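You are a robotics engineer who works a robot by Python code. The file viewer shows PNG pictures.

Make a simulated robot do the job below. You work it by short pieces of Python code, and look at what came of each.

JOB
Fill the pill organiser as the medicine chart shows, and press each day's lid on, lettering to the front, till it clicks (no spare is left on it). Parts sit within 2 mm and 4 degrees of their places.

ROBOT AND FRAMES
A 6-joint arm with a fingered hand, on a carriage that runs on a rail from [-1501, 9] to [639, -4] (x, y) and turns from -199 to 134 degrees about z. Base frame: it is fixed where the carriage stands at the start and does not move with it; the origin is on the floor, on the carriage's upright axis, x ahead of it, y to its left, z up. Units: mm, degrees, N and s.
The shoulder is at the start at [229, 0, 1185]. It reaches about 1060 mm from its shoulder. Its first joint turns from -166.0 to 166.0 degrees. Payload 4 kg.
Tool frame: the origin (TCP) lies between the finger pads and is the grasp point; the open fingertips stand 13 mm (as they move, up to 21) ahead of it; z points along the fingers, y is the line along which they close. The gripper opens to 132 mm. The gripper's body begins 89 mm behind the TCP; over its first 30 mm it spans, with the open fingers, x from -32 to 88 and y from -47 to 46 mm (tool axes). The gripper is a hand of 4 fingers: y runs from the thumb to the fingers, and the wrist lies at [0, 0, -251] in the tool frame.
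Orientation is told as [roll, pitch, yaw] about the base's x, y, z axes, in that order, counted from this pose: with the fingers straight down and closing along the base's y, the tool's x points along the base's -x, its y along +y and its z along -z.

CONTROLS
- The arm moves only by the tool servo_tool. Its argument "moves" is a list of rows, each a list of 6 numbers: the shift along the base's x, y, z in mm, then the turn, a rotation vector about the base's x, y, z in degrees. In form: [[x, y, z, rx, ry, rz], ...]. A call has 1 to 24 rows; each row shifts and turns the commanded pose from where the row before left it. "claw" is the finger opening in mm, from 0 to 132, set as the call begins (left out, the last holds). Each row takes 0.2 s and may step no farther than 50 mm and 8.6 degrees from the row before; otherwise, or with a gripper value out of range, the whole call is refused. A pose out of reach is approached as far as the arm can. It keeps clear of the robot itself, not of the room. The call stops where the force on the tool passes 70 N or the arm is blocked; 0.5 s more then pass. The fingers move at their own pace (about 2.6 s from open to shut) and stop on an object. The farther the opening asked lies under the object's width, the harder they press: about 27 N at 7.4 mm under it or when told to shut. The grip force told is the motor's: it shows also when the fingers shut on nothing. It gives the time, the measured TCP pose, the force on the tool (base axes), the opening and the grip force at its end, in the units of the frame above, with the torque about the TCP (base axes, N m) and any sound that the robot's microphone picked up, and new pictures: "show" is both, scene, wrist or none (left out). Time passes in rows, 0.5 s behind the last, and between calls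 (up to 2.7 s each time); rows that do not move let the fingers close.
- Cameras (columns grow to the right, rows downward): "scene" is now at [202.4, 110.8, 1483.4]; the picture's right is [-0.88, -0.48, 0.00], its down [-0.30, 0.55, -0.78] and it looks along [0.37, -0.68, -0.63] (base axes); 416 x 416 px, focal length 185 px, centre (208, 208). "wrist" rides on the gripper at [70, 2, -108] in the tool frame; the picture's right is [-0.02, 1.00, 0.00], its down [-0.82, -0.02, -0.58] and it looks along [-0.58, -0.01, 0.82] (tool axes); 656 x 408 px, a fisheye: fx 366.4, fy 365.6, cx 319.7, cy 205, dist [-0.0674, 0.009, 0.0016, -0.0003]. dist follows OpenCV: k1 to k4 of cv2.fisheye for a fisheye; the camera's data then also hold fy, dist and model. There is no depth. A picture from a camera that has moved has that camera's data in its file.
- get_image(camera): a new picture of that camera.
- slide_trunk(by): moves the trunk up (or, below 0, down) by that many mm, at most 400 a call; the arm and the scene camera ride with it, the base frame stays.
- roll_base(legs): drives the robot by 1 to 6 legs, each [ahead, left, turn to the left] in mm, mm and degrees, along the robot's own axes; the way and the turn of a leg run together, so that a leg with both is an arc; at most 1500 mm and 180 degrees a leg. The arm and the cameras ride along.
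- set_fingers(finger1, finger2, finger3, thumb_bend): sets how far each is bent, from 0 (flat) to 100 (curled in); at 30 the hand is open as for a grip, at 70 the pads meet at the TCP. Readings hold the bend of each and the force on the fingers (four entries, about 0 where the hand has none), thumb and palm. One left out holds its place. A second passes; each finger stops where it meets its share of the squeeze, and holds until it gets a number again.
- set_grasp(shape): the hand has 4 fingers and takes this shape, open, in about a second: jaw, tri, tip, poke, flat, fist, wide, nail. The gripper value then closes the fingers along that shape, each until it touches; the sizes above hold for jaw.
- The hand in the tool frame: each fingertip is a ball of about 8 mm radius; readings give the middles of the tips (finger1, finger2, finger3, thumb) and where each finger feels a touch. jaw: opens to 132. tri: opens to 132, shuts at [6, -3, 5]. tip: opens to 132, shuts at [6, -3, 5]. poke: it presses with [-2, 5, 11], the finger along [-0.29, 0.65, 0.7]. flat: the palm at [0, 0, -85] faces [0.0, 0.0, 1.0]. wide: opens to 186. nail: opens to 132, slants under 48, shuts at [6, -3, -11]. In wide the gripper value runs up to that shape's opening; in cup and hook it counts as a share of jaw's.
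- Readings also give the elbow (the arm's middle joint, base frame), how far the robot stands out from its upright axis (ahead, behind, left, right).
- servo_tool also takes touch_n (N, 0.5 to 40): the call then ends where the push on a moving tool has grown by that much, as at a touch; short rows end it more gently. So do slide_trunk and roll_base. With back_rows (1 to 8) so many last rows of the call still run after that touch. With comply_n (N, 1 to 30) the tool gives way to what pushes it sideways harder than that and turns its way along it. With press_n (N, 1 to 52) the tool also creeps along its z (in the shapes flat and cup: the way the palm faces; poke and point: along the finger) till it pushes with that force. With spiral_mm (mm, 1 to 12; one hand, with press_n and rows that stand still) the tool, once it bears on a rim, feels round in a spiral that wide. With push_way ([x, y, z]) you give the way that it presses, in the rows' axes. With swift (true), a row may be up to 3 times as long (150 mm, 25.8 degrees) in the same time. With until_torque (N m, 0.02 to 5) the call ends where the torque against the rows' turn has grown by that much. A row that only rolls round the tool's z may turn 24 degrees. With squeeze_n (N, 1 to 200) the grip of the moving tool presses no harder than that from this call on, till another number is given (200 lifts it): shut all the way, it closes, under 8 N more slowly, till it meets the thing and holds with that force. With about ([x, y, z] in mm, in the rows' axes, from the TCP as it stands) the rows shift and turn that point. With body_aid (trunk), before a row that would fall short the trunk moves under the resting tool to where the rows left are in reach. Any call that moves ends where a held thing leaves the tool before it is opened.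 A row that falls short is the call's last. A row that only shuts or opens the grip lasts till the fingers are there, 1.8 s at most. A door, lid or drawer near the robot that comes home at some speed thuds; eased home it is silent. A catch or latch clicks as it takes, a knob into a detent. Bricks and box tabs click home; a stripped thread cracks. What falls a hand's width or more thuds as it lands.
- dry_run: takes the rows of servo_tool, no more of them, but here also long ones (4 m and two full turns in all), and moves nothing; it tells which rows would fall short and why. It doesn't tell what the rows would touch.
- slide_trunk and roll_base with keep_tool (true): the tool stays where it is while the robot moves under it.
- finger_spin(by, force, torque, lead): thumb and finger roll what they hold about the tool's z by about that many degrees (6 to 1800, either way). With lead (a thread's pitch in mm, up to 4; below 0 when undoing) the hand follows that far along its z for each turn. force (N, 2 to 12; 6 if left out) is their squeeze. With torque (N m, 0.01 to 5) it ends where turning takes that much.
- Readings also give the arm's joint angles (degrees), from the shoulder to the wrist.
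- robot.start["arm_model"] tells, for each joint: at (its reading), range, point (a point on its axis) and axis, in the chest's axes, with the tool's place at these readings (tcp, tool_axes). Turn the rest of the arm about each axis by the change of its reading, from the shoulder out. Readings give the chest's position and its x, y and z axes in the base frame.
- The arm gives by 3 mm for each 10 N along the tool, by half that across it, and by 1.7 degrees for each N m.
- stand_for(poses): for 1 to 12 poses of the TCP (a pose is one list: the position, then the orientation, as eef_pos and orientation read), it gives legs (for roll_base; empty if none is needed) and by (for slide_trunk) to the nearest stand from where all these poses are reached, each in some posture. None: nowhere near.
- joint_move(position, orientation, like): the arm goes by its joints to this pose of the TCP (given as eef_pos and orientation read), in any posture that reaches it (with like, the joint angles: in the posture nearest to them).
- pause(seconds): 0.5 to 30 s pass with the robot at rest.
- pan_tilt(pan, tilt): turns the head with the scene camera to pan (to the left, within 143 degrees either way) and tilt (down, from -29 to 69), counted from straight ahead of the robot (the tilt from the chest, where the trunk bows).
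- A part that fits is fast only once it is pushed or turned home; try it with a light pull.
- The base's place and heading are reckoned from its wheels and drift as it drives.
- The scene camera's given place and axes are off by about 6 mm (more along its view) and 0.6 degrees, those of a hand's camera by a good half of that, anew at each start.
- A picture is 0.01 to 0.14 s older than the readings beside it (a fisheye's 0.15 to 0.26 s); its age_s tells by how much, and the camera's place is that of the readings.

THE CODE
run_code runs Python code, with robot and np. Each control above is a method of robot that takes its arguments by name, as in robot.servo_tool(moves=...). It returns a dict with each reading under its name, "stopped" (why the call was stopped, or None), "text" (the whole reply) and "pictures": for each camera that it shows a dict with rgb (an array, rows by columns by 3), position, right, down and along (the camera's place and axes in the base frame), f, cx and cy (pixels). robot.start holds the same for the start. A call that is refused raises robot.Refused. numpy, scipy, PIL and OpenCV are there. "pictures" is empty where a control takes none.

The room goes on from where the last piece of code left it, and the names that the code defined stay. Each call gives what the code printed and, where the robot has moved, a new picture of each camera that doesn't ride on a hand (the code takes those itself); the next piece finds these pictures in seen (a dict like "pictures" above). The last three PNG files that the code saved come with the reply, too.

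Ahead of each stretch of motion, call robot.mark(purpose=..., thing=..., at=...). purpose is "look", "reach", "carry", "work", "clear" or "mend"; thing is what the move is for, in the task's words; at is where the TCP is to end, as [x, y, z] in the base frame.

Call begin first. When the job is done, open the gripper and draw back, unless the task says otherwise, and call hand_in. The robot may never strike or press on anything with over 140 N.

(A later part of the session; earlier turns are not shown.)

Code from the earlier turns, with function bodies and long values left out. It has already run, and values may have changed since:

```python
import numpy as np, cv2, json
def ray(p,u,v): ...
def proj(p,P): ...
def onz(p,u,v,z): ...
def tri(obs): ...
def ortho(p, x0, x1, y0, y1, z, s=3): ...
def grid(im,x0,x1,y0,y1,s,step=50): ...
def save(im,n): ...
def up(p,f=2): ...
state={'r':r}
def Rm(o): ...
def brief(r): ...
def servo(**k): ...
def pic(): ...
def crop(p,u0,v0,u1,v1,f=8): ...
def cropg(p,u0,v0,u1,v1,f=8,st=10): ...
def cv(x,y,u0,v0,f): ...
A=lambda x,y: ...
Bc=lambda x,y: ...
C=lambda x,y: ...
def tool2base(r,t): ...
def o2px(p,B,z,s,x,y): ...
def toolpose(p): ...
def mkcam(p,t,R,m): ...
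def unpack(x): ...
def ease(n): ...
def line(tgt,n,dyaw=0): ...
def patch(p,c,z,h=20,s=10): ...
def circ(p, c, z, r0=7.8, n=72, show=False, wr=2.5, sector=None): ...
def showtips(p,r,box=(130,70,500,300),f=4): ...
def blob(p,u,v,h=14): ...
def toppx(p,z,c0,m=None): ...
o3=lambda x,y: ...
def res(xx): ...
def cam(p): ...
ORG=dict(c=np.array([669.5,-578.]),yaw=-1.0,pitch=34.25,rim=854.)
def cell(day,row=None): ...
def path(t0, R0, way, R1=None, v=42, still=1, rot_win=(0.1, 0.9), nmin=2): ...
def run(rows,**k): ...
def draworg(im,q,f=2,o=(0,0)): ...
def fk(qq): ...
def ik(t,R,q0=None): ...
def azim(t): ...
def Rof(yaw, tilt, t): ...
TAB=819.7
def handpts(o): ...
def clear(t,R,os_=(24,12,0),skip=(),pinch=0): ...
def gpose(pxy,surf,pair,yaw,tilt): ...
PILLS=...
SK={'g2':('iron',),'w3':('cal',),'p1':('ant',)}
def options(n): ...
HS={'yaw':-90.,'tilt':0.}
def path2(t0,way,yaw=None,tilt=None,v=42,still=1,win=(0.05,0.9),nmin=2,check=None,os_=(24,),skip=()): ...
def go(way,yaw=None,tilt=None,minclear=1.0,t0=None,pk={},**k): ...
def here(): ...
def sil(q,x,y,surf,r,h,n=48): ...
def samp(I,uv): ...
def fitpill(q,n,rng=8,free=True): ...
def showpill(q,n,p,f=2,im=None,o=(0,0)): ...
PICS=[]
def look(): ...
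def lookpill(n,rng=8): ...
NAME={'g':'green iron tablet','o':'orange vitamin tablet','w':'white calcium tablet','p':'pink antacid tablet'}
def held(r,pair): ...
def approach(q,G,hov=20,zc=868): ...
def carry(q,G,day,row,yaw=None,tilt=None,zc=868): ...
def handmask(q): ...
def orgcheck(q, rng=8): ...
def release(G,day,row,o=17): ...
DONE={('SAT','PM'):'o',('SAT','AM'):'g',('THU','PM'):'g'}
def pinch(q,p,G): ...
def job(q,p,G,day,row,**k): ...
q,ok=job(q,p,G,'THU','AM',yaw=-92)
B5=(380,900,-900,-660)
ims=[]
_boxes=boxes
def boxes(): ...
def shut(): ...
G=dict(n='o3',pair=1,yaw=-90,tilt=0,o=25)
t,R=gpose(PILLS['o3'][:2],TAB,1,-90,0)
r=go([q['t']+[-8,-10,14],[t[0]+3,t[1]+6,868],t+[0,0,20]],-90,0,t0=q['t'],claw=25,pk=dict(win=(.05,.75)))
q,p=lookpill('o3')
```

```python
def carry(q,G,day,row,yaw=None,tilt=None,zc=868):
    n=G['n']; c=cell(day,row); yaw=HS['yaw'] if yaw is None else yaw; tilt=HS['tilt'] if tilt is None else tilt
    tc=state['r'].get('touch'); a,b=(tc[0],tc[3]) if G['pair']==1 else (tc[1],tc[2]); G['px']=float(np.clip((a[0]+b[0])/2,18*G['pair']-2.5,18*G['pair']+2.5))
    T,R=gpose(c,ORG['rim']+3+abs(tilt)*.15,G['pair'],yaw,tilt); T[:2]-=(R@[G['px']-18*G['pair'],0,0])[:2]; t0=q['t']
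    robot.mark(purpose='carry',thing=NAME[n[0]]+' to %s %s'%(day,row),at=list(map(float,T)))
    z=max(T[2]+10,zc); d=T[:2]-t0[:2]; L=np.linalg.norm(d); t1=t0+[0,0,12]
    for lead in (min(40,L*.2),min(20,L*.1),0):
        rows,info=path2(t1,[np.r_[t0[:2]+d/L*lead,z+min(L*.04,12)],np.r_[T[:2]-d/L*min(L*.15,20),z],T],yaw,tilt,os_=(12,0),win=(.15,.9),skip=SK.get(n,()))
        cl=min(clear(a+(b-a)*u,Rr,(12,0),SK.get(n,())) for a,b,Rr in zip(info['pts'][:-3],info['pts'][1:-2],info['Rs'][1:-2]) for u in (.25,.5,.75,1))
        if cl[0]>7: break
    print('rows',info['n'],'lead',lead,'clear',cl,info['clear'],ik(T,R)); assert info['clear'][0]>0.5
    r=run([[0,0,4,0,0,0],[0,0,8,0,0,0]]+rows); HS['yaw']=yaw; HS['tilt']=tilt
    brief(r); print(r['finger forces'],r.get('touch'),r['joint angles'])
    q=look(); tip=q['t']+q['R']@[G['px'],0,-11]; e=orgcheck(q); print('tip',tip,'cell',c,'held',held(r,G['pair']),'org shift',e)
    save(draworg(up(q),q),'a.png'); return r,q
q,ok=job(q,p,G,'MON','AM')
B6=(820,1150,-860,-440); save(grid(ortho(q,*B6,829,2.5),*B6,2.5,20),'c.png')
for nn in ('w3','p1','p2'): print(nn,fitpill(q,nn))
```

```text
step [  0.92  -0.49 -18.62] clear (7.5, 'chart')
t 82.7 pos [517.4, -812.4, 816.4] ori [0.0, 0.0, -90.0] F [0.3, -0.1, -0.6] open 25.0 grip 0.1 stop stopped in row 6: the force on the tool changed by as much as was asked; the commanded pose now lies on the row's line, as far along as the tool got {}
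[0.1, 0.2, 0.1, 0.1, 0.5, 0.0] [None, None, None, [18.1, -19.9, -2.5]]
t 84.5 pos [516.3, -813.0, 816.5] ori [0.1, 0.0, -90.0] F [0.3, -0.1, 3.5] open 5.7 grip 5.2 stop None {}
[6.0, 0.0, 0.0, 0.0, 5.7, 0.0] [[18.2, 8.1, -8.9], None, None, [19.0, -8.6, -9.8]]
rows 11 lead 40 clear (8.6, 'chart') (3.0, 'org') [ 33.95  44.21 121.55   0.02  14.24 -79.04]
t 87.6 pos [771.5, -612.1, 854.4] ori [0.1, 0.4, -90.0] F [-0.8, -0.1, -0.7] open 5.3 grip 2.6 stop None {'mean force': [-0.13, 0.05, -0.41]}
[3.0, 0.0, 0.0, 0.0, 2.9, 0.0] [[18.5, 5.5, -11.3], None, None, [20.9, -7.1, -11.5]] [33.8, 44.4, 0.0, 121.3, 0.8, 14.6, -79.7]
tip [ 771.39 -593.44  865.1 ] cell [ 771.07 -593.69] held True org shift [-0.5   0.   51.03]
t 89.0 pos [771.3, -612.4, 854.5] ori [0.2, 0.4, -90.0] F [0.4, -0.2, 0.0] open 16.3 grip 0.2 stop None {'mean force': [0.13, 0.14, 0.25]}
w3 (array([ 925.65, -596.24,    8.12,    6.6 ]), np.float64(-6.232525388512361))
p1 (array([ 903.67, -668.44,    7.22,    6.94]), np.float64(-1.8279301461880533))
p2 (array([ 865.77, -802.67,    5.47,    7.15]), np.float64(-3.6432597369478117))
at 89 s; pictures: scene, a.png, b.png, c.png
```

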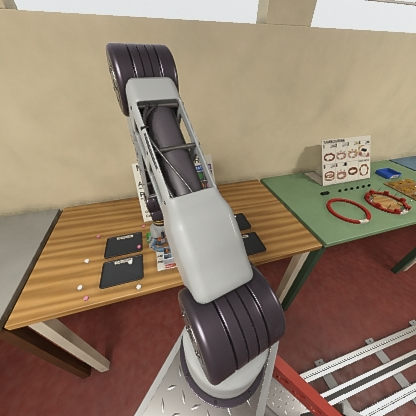

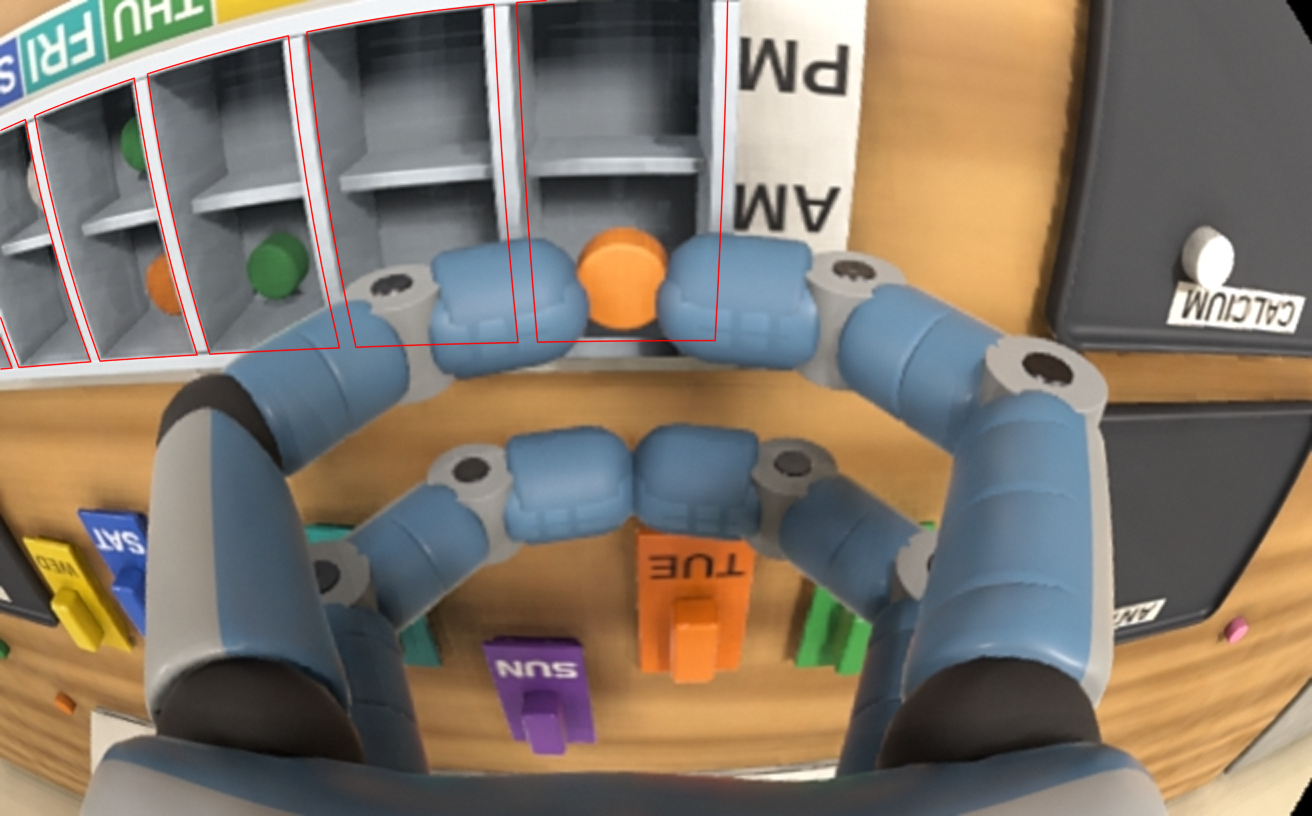

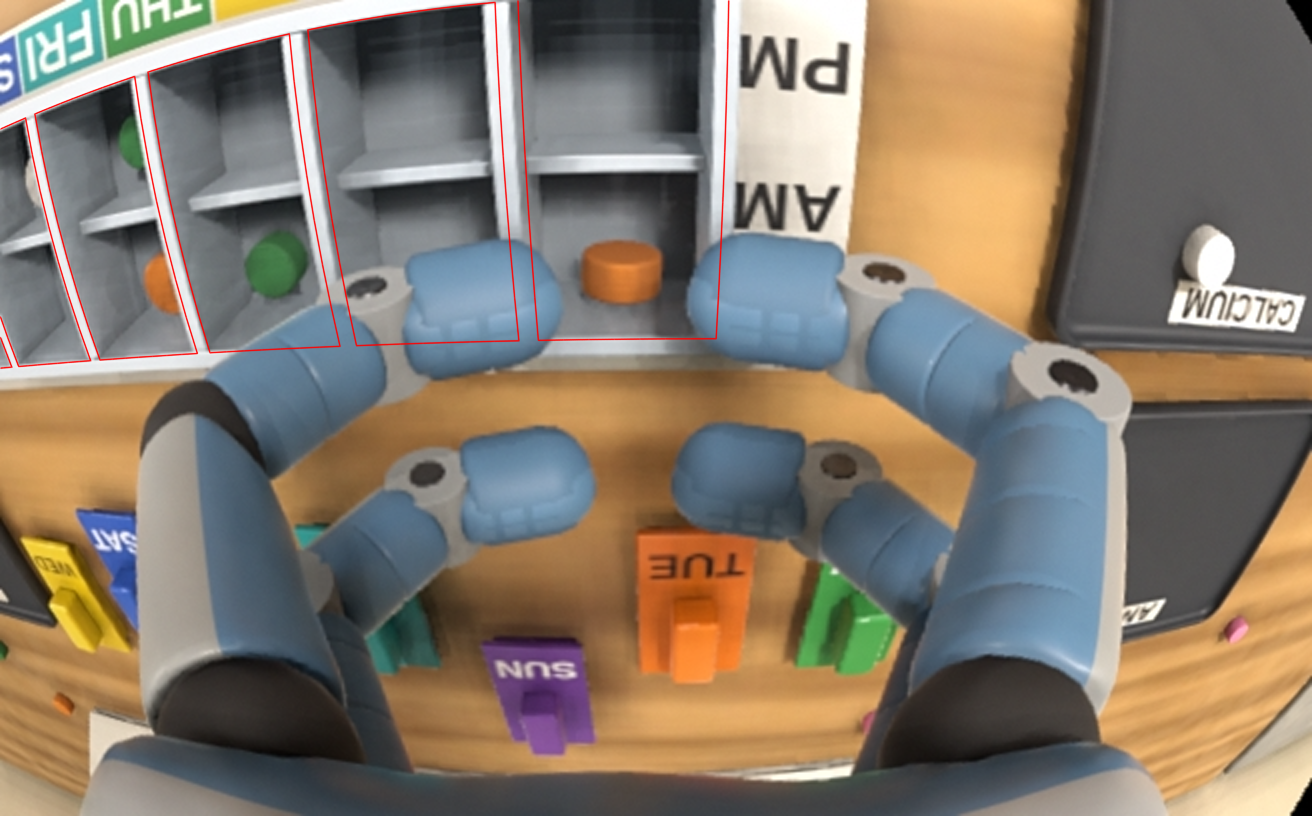

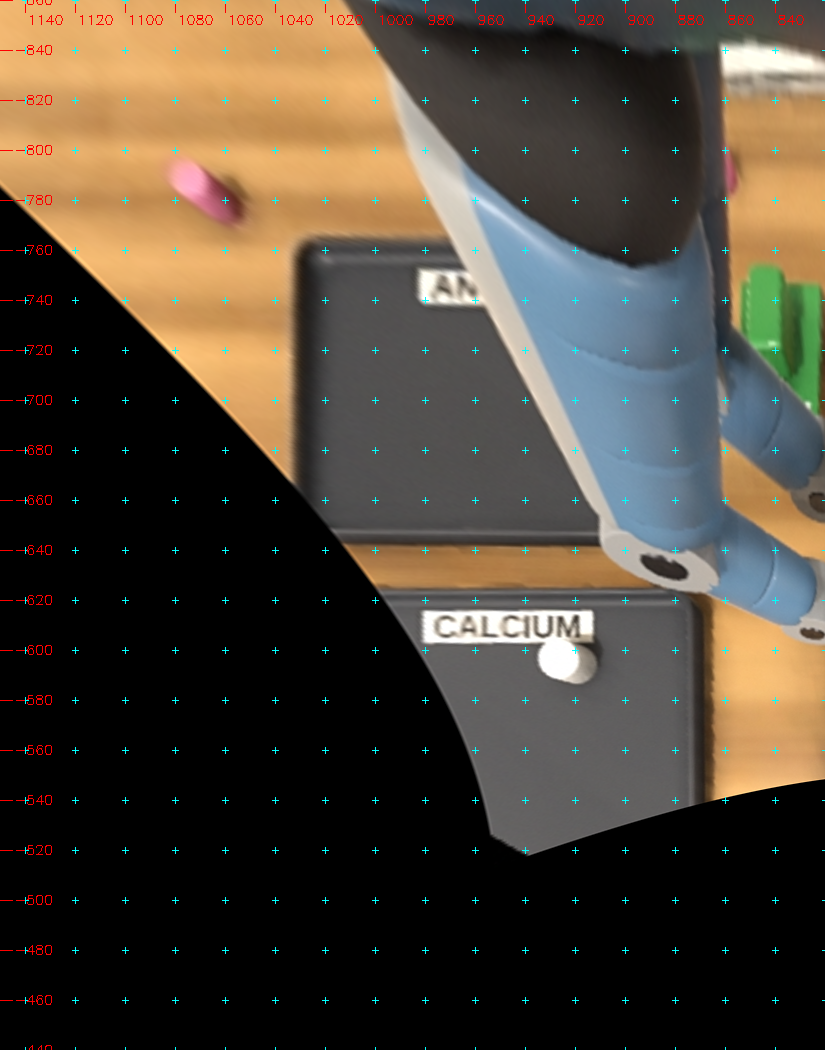

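```python
_boxes2=boxes
def boxes():
    b=_boxes2()
    for n,(x,y) in {'ant':(952,-704),'cal':(952,-563.5)}.items():
        b[n]=(x,y,80,60,823.2,0)
        for k,(dx,dy,hx,hy) in enumerate([(78,0,2,60),(-78,0,2,60),(0,58,80,2),(0,-58,80,2)]): b[n+'rim%d'%k]=(x+dx,y+dy,hx,hy,827,0)
    return b
PILLS['w3']=(925.7,-596.2,823.2)
G=dict(n='w3',pair=-1,yaw=-85,tilt=0,o=26); q,p=approach(q,G)
```

```text
[ 14.8   49.76 116.48   0.01  13.76 -64.89]
rows 7 clear (4.2, 'org')
t 90.9 pos [923.5, -579.2, 840.7] ori [0.1, -0.1, -85.0] F [-1.1, 0.2, -0.2] open 24.8 grip 0.1 stop None {'mean force': [0.0, -0.05, -0.19]}
[14.8, 47.2, 0.0, 117.2, 0.5, 15.6, -65.2]
w3 fit [ 926.05 -597.27    7.99    6.31] -6.3 was (925.7, -596.2, 823.2)
at 91 s; pictures: scene, w.png
```

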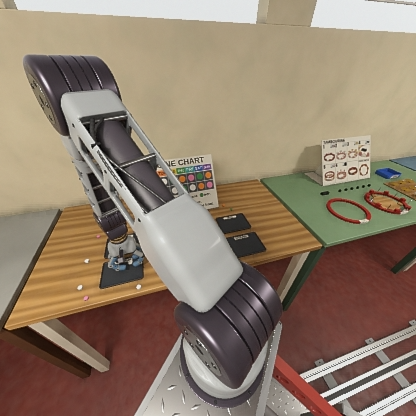

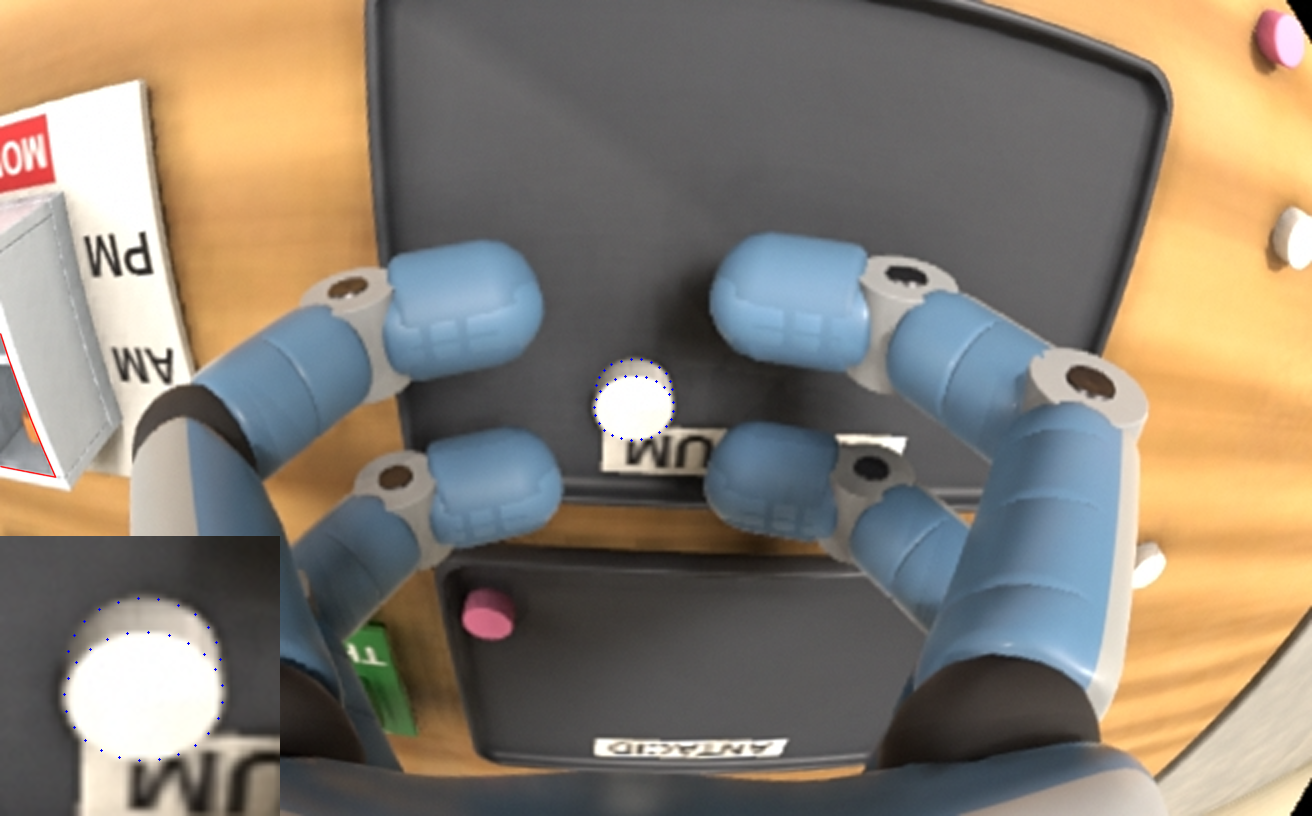

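```python
PILLS['p1']=(897,-672,823.2); PILLS['p4']=(1072,-484,TAB); PILLS['w4']=(1100,-533,TAB)
for nn in ('p1','p4','w4'): print(nn,fitpill(q,nn,10))
B6=(820,1000,-790,-620); save(grid(ortho(q,*B6,827,5),*B6,5,10),'c.png')
qw3=q
q,ok=job(q,p,G,'MON','PM')
```

```text
p1 (array([ 890.52, -670.96,    6.97,    6.76]), np.float64(-5.944042513443254))
p4 (array([1072.76, -483.81,    6.85,    7.04]), np.float64(-7.089363428802485))
w4 (array([1102.86, -533.53,    8.28,    6.3 ]), np.float64(-4.7709169000057265))
step [  0.23   0.89 -19.75] clear (5.9, 'calrim1')
t 92.7 pos [925.7, -578.0, 820.9] ori [0.2, -0.1, -85.0] F [-0.5, 0.2, 2.1] open 24.8 grip 0.1 stop stopped in row 6: the force on the tool changed by as much as was asked; the commanded pose now lies on the row's line, as far along as the tool got {}
[0.2, 0.1, 0.0, 0.0, 0.7, 0.1] [None, None, None, [18.2, -21.1, -2.7]]
t 94.5 pos [925.4, -577.9, 820.8] ori [0.2, 0.0, -85.0] F [-0.2, 0.5, 2.5] open 4.4 grip 4.5 stop None {}
[0.0, 0.2, 0.4, 0.1, 0.0, 0.0] [None, None, [-17.9, -10.8, -7.0], None]
CHECK grip
at 94 s; pictures: scene, c.png, a.png
```

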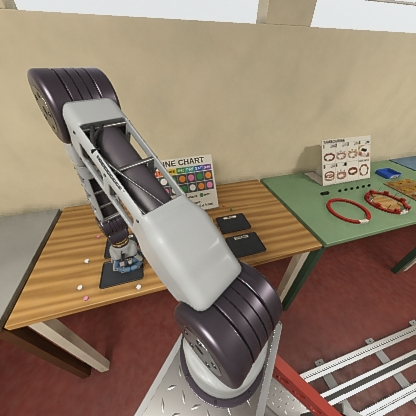

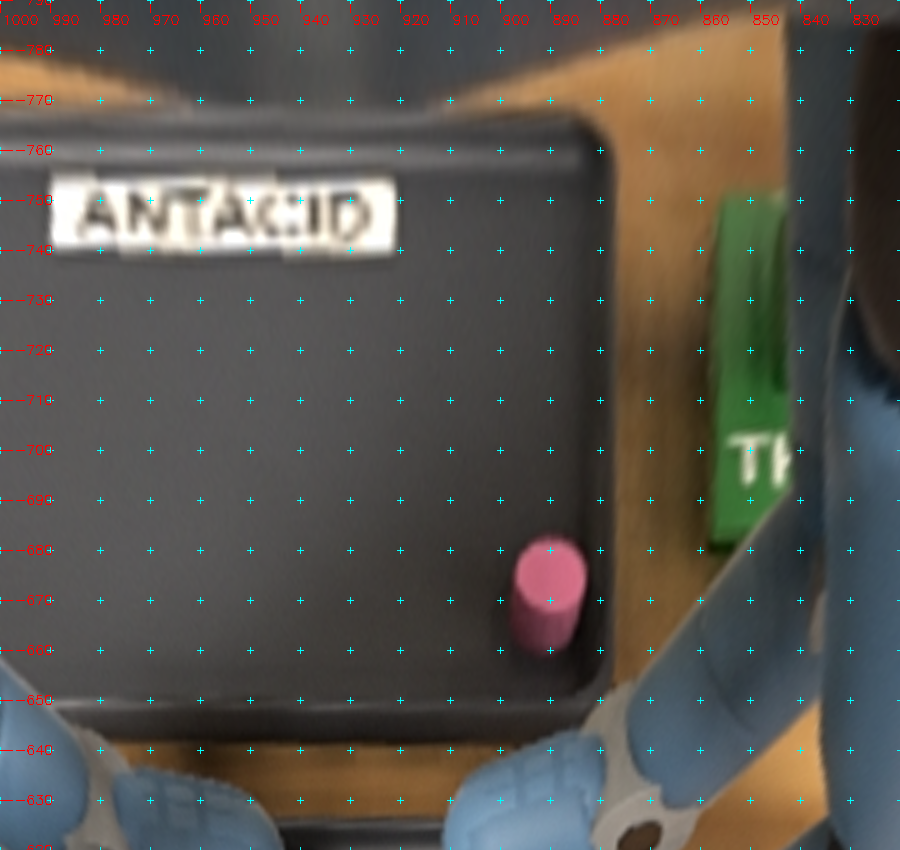

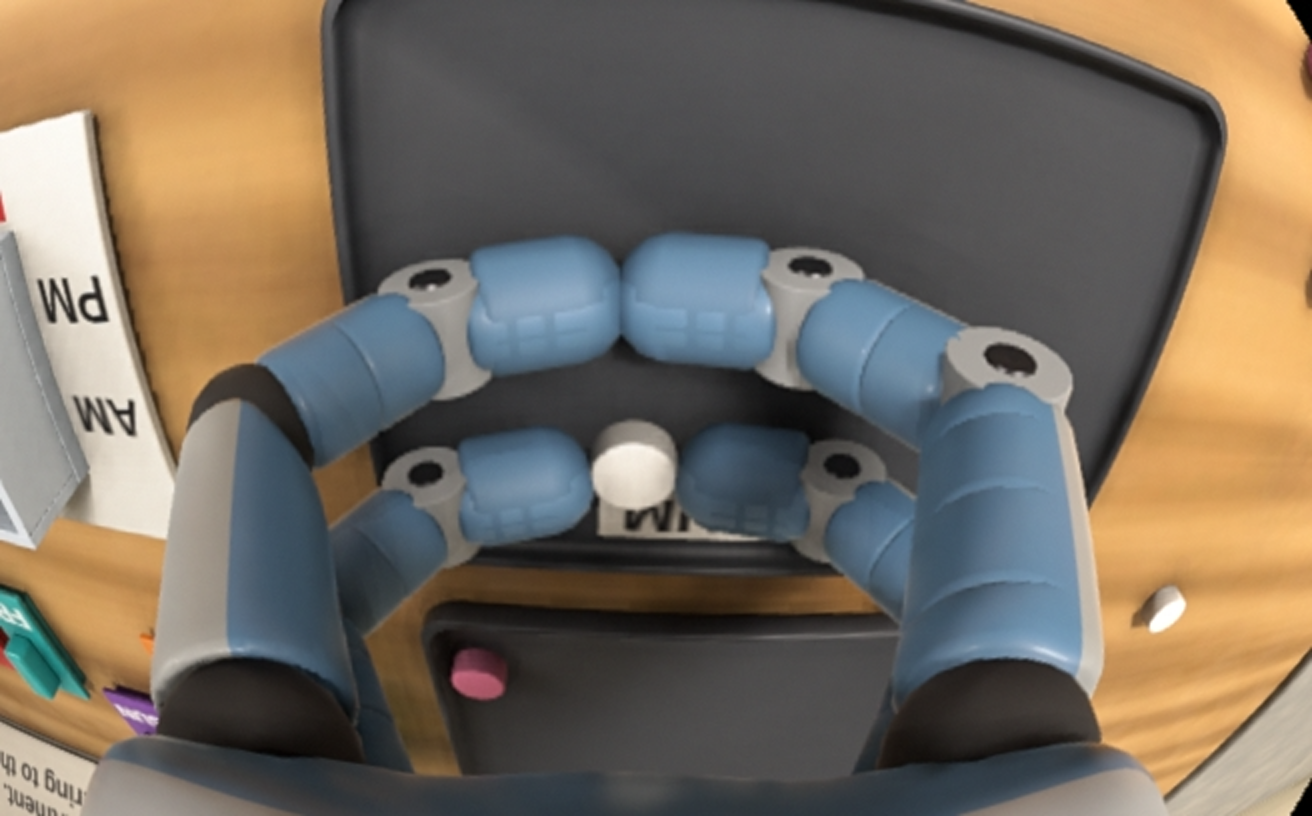

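```python
print(state['r']['fingertips'],state['r']['bend'])
robot.mark(purpose='mend',thing=NAME['w'],at=list(map(float,q['t'])))
r=servo(moves=[[0]*6],claw=0,squeeze_n=8); brief(r); print(r['finger forces'],r.get('touch'),r['fingertips'])
q=look(); save(up(q),'a.png')
```

```text
[[18.1, 6.8, -10.7], [-18.1, 15.5, -10.6], [-18.2, -15.1, -10.6], [17.7, -6.8, -10.4]] [75.0, 71.0, 71.0, 62.0]
t 95.2 pos [924.5, -577.5, 819.6] ori [0.2, 0.0, -85.0] F [0.3, 0.4, 3.4] open 3.9 grip 7.0 stop None {'mean force': [-0.1, -0.27, 2.41]}
[0.1, 4.4, 5.1, 0.0, 0.1, 0.0] [None, [-16.7, 8.0, -10.2], [-17.4, -7.6, -9.7], None] [[18.4, 3.6, -11.8], [-17.9, 14.4, -12.0], [-17.9, -12.3, -12.3], [18.5, -6.4, -11.7]]
at 95 s; pictures: scene, a.png
```

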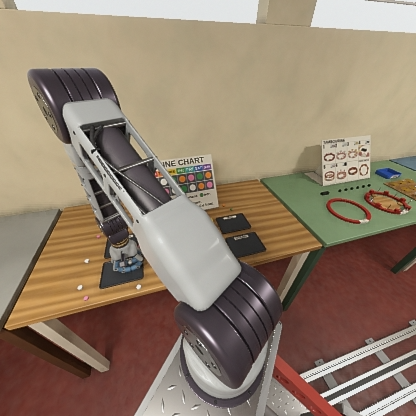

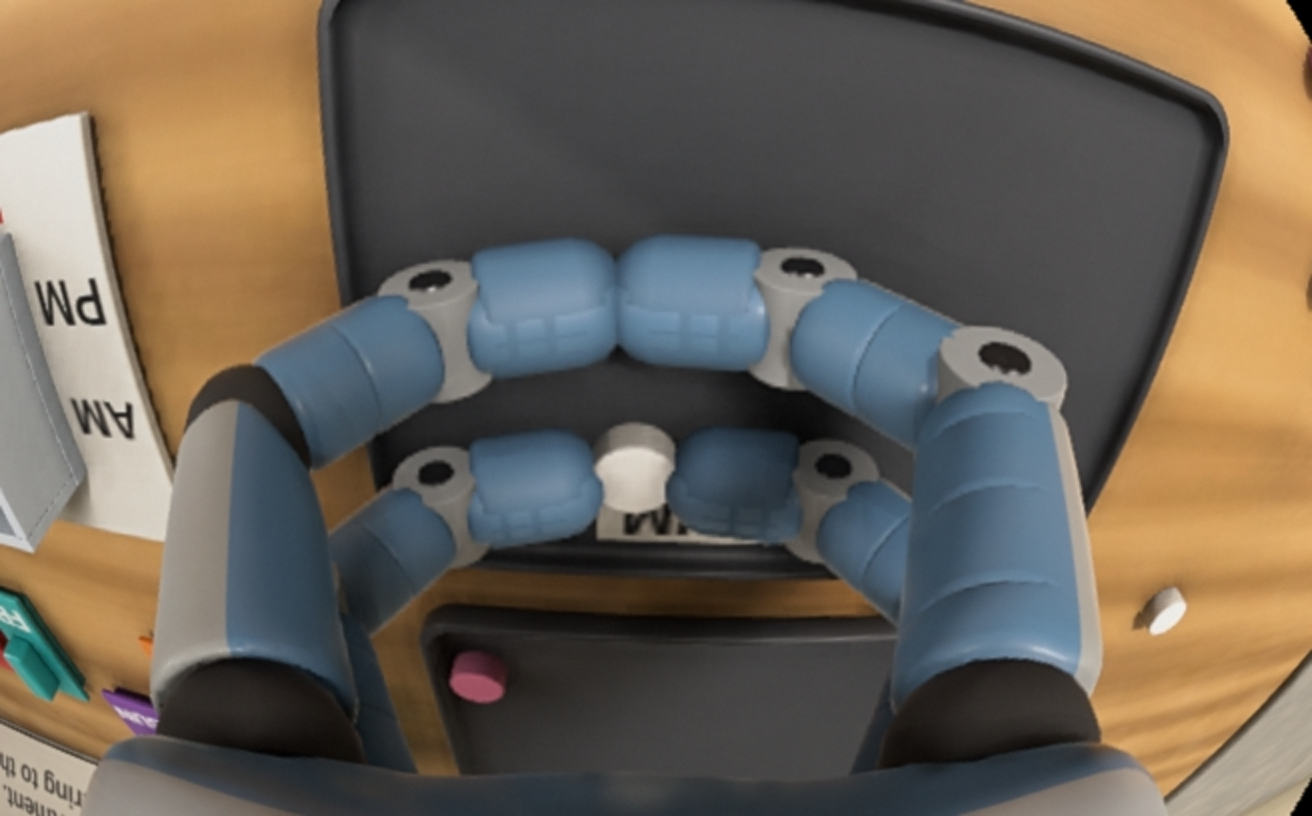

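```python
def shut():
    r=servo(moves=[[0]*6],claw=0,squeeze_n=7,press_n=2.5,push_way=[0,0,-1])
    if not max(min(r['finger forces'][0],r['finger forces'][4]),min(r['finger forces'][1:3]))>3.0:
        r=servo(moves=[[0]*6],claw=0,squeeze_n=8)
    brief(r); print(r['finger forces'],r.get('touch')); return r
def deliver(q,G,day,row,**k):
    r,q=carry(q,G,day,row,**k)
    e=orgcheck(q); tip=q['t']+q['R']@[G['px'],0,-11]
    if not (held(r,G['pair']) and e[2]>25 and np.abs(tip[:2]-cell(day,row)-e[:2]).max()<3.5 and np.abs(e[:2]).max()<3.1): print('CHECK carry'); return q,False
    q=release(G,day,row,18 if G['n'][0]=='w' else 17); DONE[(day,row)]=G['n'][0]; return q,True
q,ok=deliver(q,G,'MON','PM')
PILLS['p1']=(890.5,-671,823.2); PILLS['p4']=(1072.8,-483.8,TAB); PILLS['w4']=(1103,-533.5,TAB)
if ok:
    PILLS['w2']=(893,-476,TAB); pp,sc=fitpill(q,'w2',10); print(pp,sc)
    if sc<-4: PILLS['w2']=(pp[0],pp[1],TAB)
    G=dict(n='w2',pair=-1,yaw=-85,tilt=0,o=26); q,p=approach(q,G)
```

```text
rows 7 lead 31.435328162079543 clear (16.0, 'org') (3.0, 'org') [ 32.24  41.5  132.41   0.02   6.1  -82.32]
t 96.2 pos [924.7, -577.3, 823.2] ori [0.2, -0.1, -85.0] F [0.3, -0.1, -0.7] open 3.7 grip 7.1 stop stopped in row 3: the held thing left the tool; the commanded pose is now the measured one {}
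[0.0, 5.0, 5.1, 0.0, 0.1, 0.0] [None, [-16.9, 7.6, -10.9], [-17.9, -7.4, -11.1], None] [14.7, 49.3, 0.0, 116.7, 0.7, 13.9, -65.3]
tip [ 926.57 -594.13  834.3 ] cell [ 771.6 -563.1] held True org shift [8.75 8.75 0.  ]
CHECK carry
at 96 s; pictures: scene, a.png
```

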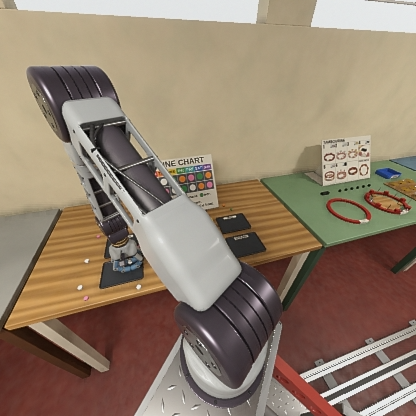

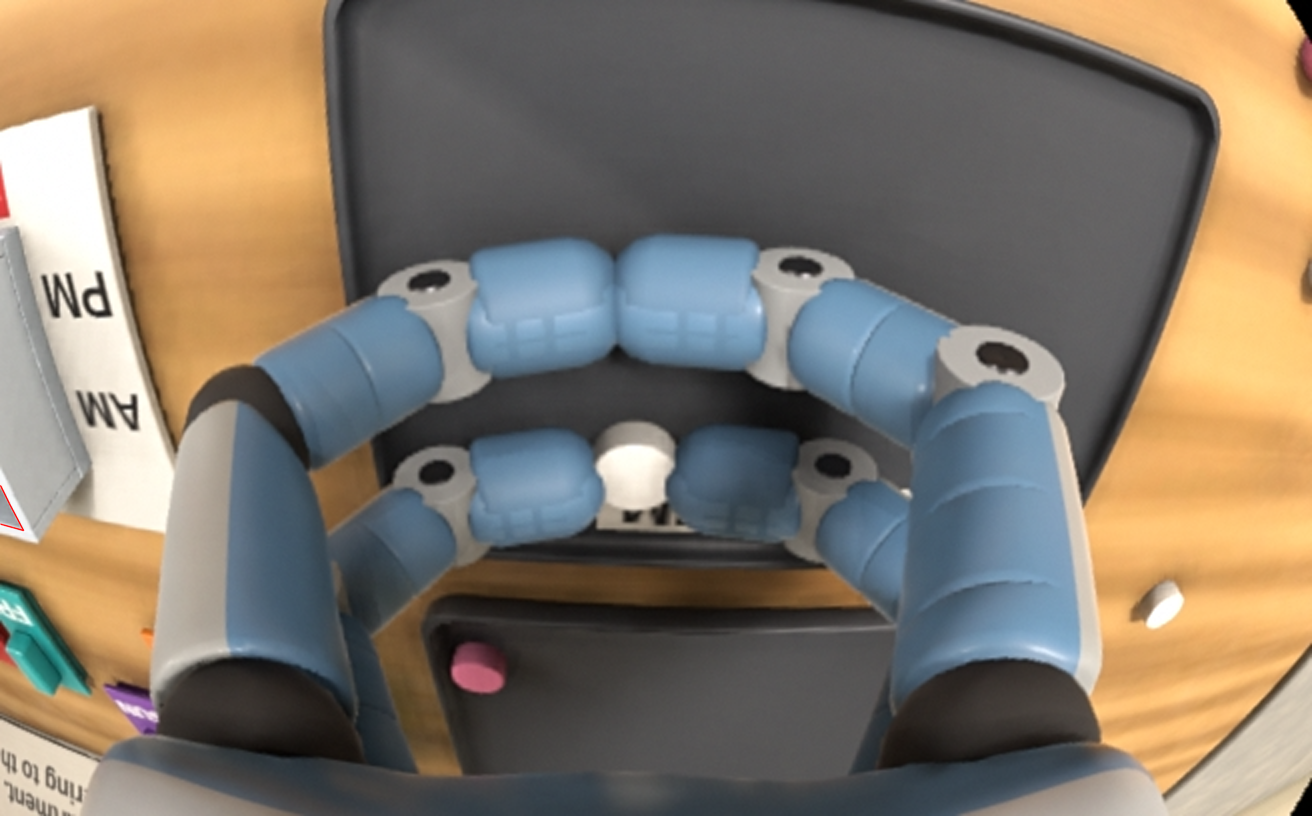

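```python
q,ok=deliver(q,G,'MON','PM')
if ok:
    PILLS['w2']=(893,-476,TAB); pp,sc=fitpill(q,'w2',10); print(pp,sc)
    if sc<-4: PILLS['w2']=(pp[0],pp[1],TAB)
    G=dict(n='w2',pair=-1,yaw=-85,tilt=0,o=26); q,p=approach(q,G)
```

```text
rows 7 lead 31.639546854809737 clear (16.0, 'org') (3.0, 'org') [ 32.23  41.49 132.46   0.02   6.05 -82.32]
t 98.7 pos [768.3, -545.6, 855.9] ori [0.2, -0.1, -85.0] F [-0.2, -0.8, 0.7] open 3.2 grip 7.7 stop None {'mean force': [-0.5, -0.15, -0.25]}
[0.1, 5.5, 5.7, 0.0, 0.0, 0.0] [None, [-16.9, 7.8, -11.6], [-17.6, -6.9, -12.0], None] [32.4, 41.2, 0.0, 132.6, 1.7, 6.2, -84.1]
tip [ 770.51 -563.36  867.39] cell [ 771.6 -563.1] held True org shift [ 1.5  -0.5  48.53]
t 99.7 pos [768.5, -545.9, 856.1] ori [0.2, -0.1, -85.0] F [0.2, 0.9, 0.7] open 17.2 grip 0.2 stop None {'mean force': [-0.05, 0.05, -0.3]}
[ 892.52 -475.76    7.97    6.67] -6.287315181062534
[  9.72  46.71 135.98   0.01  -2.69 -59.8 ]
rows 7 clear (6.4, 'org')
t 101.6 pos [889.9, -460.3, 835.1] ori [0.0, -0.2, -85.0] F [1.0, -0.5, 0.4] open 23.5 grip 0.1 stop None {'mean force': [0.2, -0.4, -0.33]}
[9.6, 43.8, 0.0, 136.7, 5.2, -0.5, -64.7]
w2 fit [ 893.52 -476.53    7.95    6.35] -6.48 was (np.float64(892.523187925078), np.float64(-475.7569489211663), 819.7)
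at 102 s; pictures: scene, a.png, b.png, w.png
```

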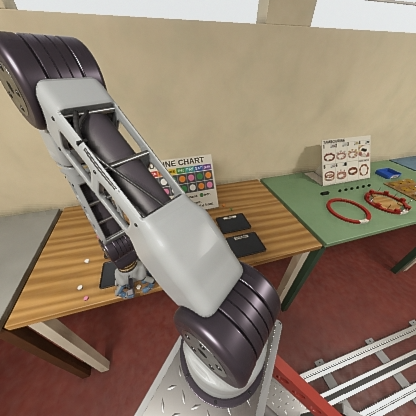

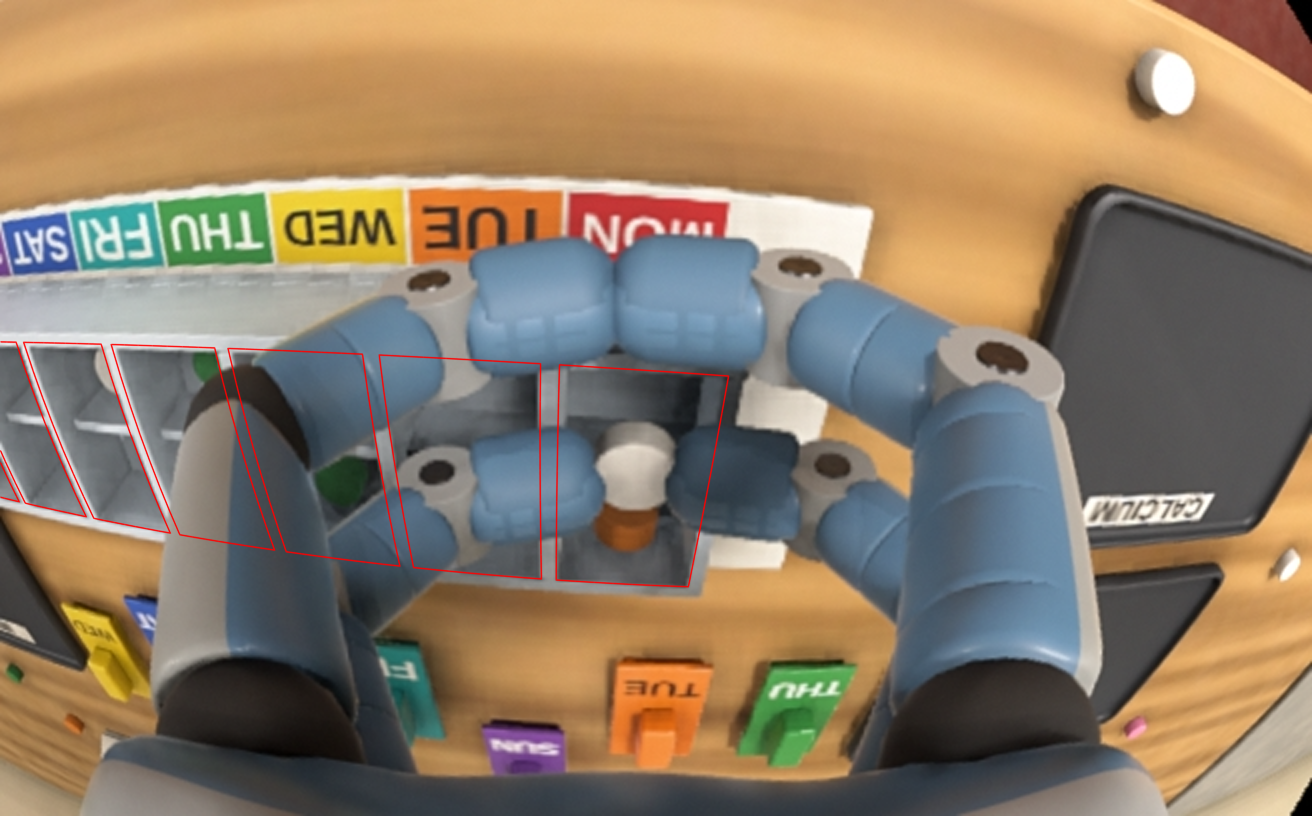

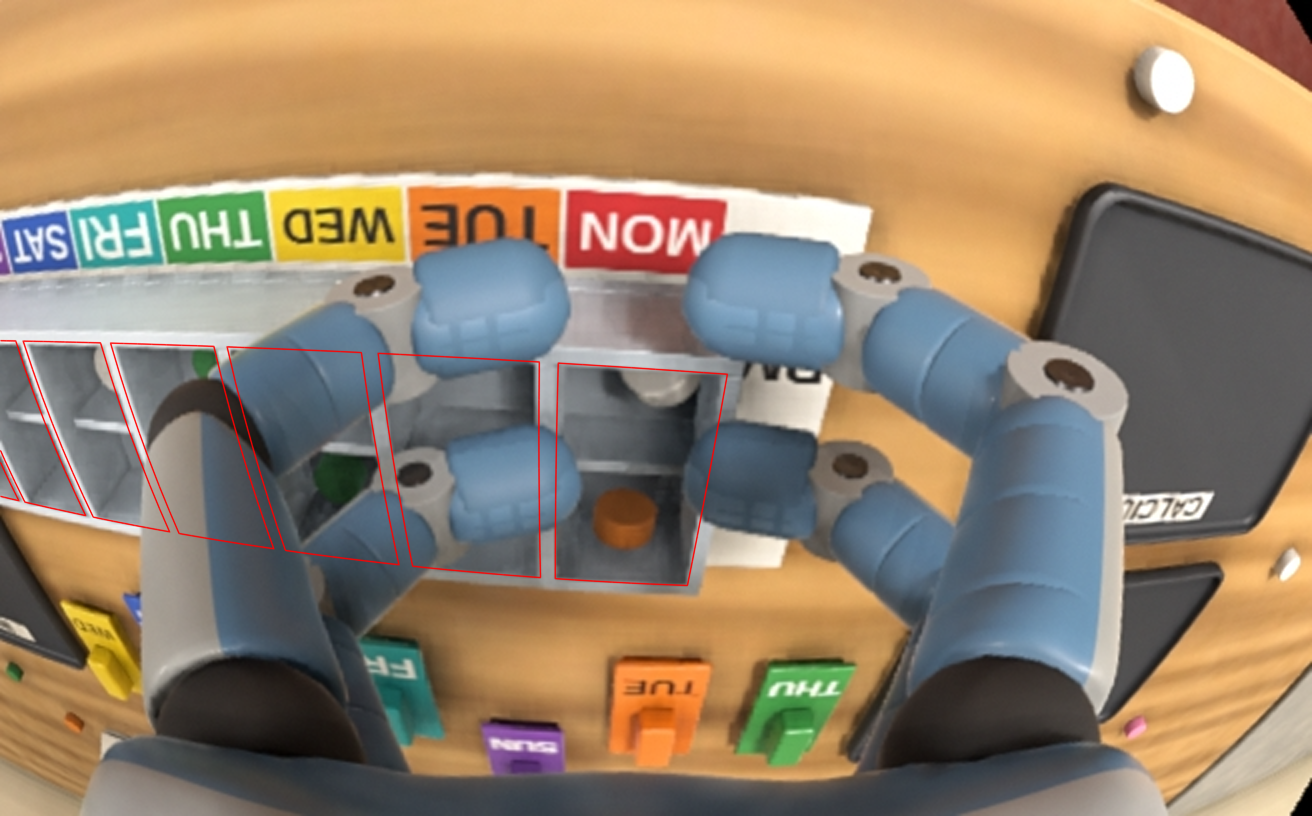

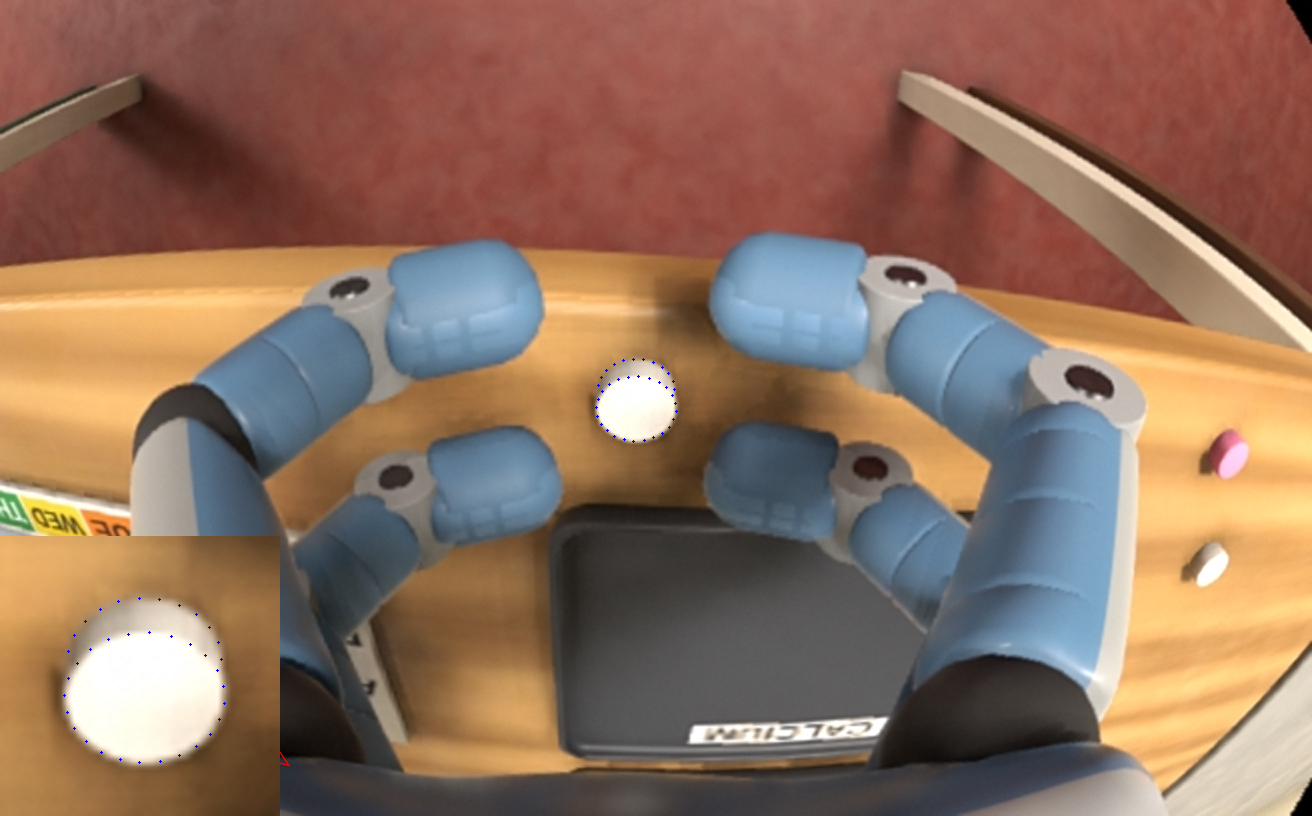

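```python
for nn in ('p4','w4'): print(nn,fitpill(q,nn,10))
q,ok=job(q,p,G,'WED','PM')
if ok:
    print([a for a in options('p4') if a[0][0]>6])
    G=dict(n='p4',pair=-1,yaw=-85,tilt=0,o=24); q,p=approach(q,G)
```

```text
p4 (array([1073.93, -483.92,    6.86,    7.1 ]), np.float64(-7.065852304294657))
w4 (array([1103.61, -533.84,    8.14,    7.21]), np.float64(-6.363598212405109))
step [  0.63   1.92 -18.18] clear (17.7, 'calrim1')
t 103.4 pos [890.9, -456.1, 817.5] ori [0.2, -0.1, -85.0] F [0.1, 0.7, 1.2] open 23.6 grip 0.1 stop stopped in row 6: the force on the tool changed by as much as was asked; the commanded pose now lies on the row's line, as far along as the tool got {}
[0.0, 0.3, 0.6, 0.0, 0.1, 0.0] [None, [-18.4, 17.3, -2.7], [-17.4, -17.8, -3.3], None]
t 105.1 pos [890.9, -456.1, 817.3] ori [0.2, -0.1, -85.0] F [0.9, 0.0, -0.2] open 3.7 grip 6.9 stop None {}
[0.0, 4.8, 4.9, 0.1, 0.1, 0.1] [None, [-18.2, 7.5, -10.8], [-18.5, -7.5, -11.3], None]
rows 8 lead 40 clear (16.3, 'org') (3.0, 'org') [ 42.32  41.13 134.29  -0.01   4.58 -92.38]
t 107.6 pos [702.7, -542.6, 852.4] ori [0.2, 0.0, -85.0] F [-1.3, 0.2, -0.6] open 4.1 grip 7.3 stop None {'mean force': [-0.28, 0.08, -0.07]}
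[0.1, 5.3, 5.5, 0.1, 0.0, 0.1] [None, [-18.5, 7.7, -11.4], [-18.0, -7.2, -11.1], None] [42.1, 41.3, 0.0, 134.4, 2.4, 4.3, -94.5]
tip [ 704.35 -560.84  864.  ] cell [ 703.11 -561.9 ] held True org shift [ 0.75 -0.5  42.25]
t 108.7 pos [702.9, -542.7, 852.7] ori [0.1, -0.1, -85.0] F [0.1, -1.2, -0.4] open 17.7 grip 0.0 stop None {'mean force': [-0.08, 0.05, 0.14]}
[((6.9, 'calrim0'), 1, -45, 0), ((8.4, 'calrim0'), 1, -39, 8), ((7.9, 'calrim0'), 1, -39, 13), ((7.3, 'calrim0'), 1, -39, 18), ((12.5, 'calrim0'), -1, -90, 0), ((21.7, 'calrim2'), -1, -105, 0), ((29.1, 'calrim0'), -1, -120, 0), ((34.3, 'calrim0'), -1, -135, 0), ((6.9, 'calrim0'), -1, -45, 0), ((9.1, 'calrim2'), -1, -39, -8), ((10.4, 'calrim0'), -1, -39, -13), ((10.8, 'calrim0'), -1, -39, -18)]
[ -7.2   50.81 114.15   0.02  15.04 -42.89]
rows 12 clear (3.6, 'org')
t 111.7 pos [1070.6, -468.1, 837.8] ori [0.1, -0.1, -85.0] F [-0.4, 0.0, 0.5] open 22.3 grip 0.1 stop None {'mean force': [-0.06, 0.03, -0.1]}
[-7.1, 48.2, 0.0, 114.9, 0.4, 16.8, -43.3]
p4 fit [1073.47 -484.9     6.88    6.42] -6.12 was (1072.8, -483.8, 819.7)
at 112 s; pictures: scene, a.png, b.png, w.png
```

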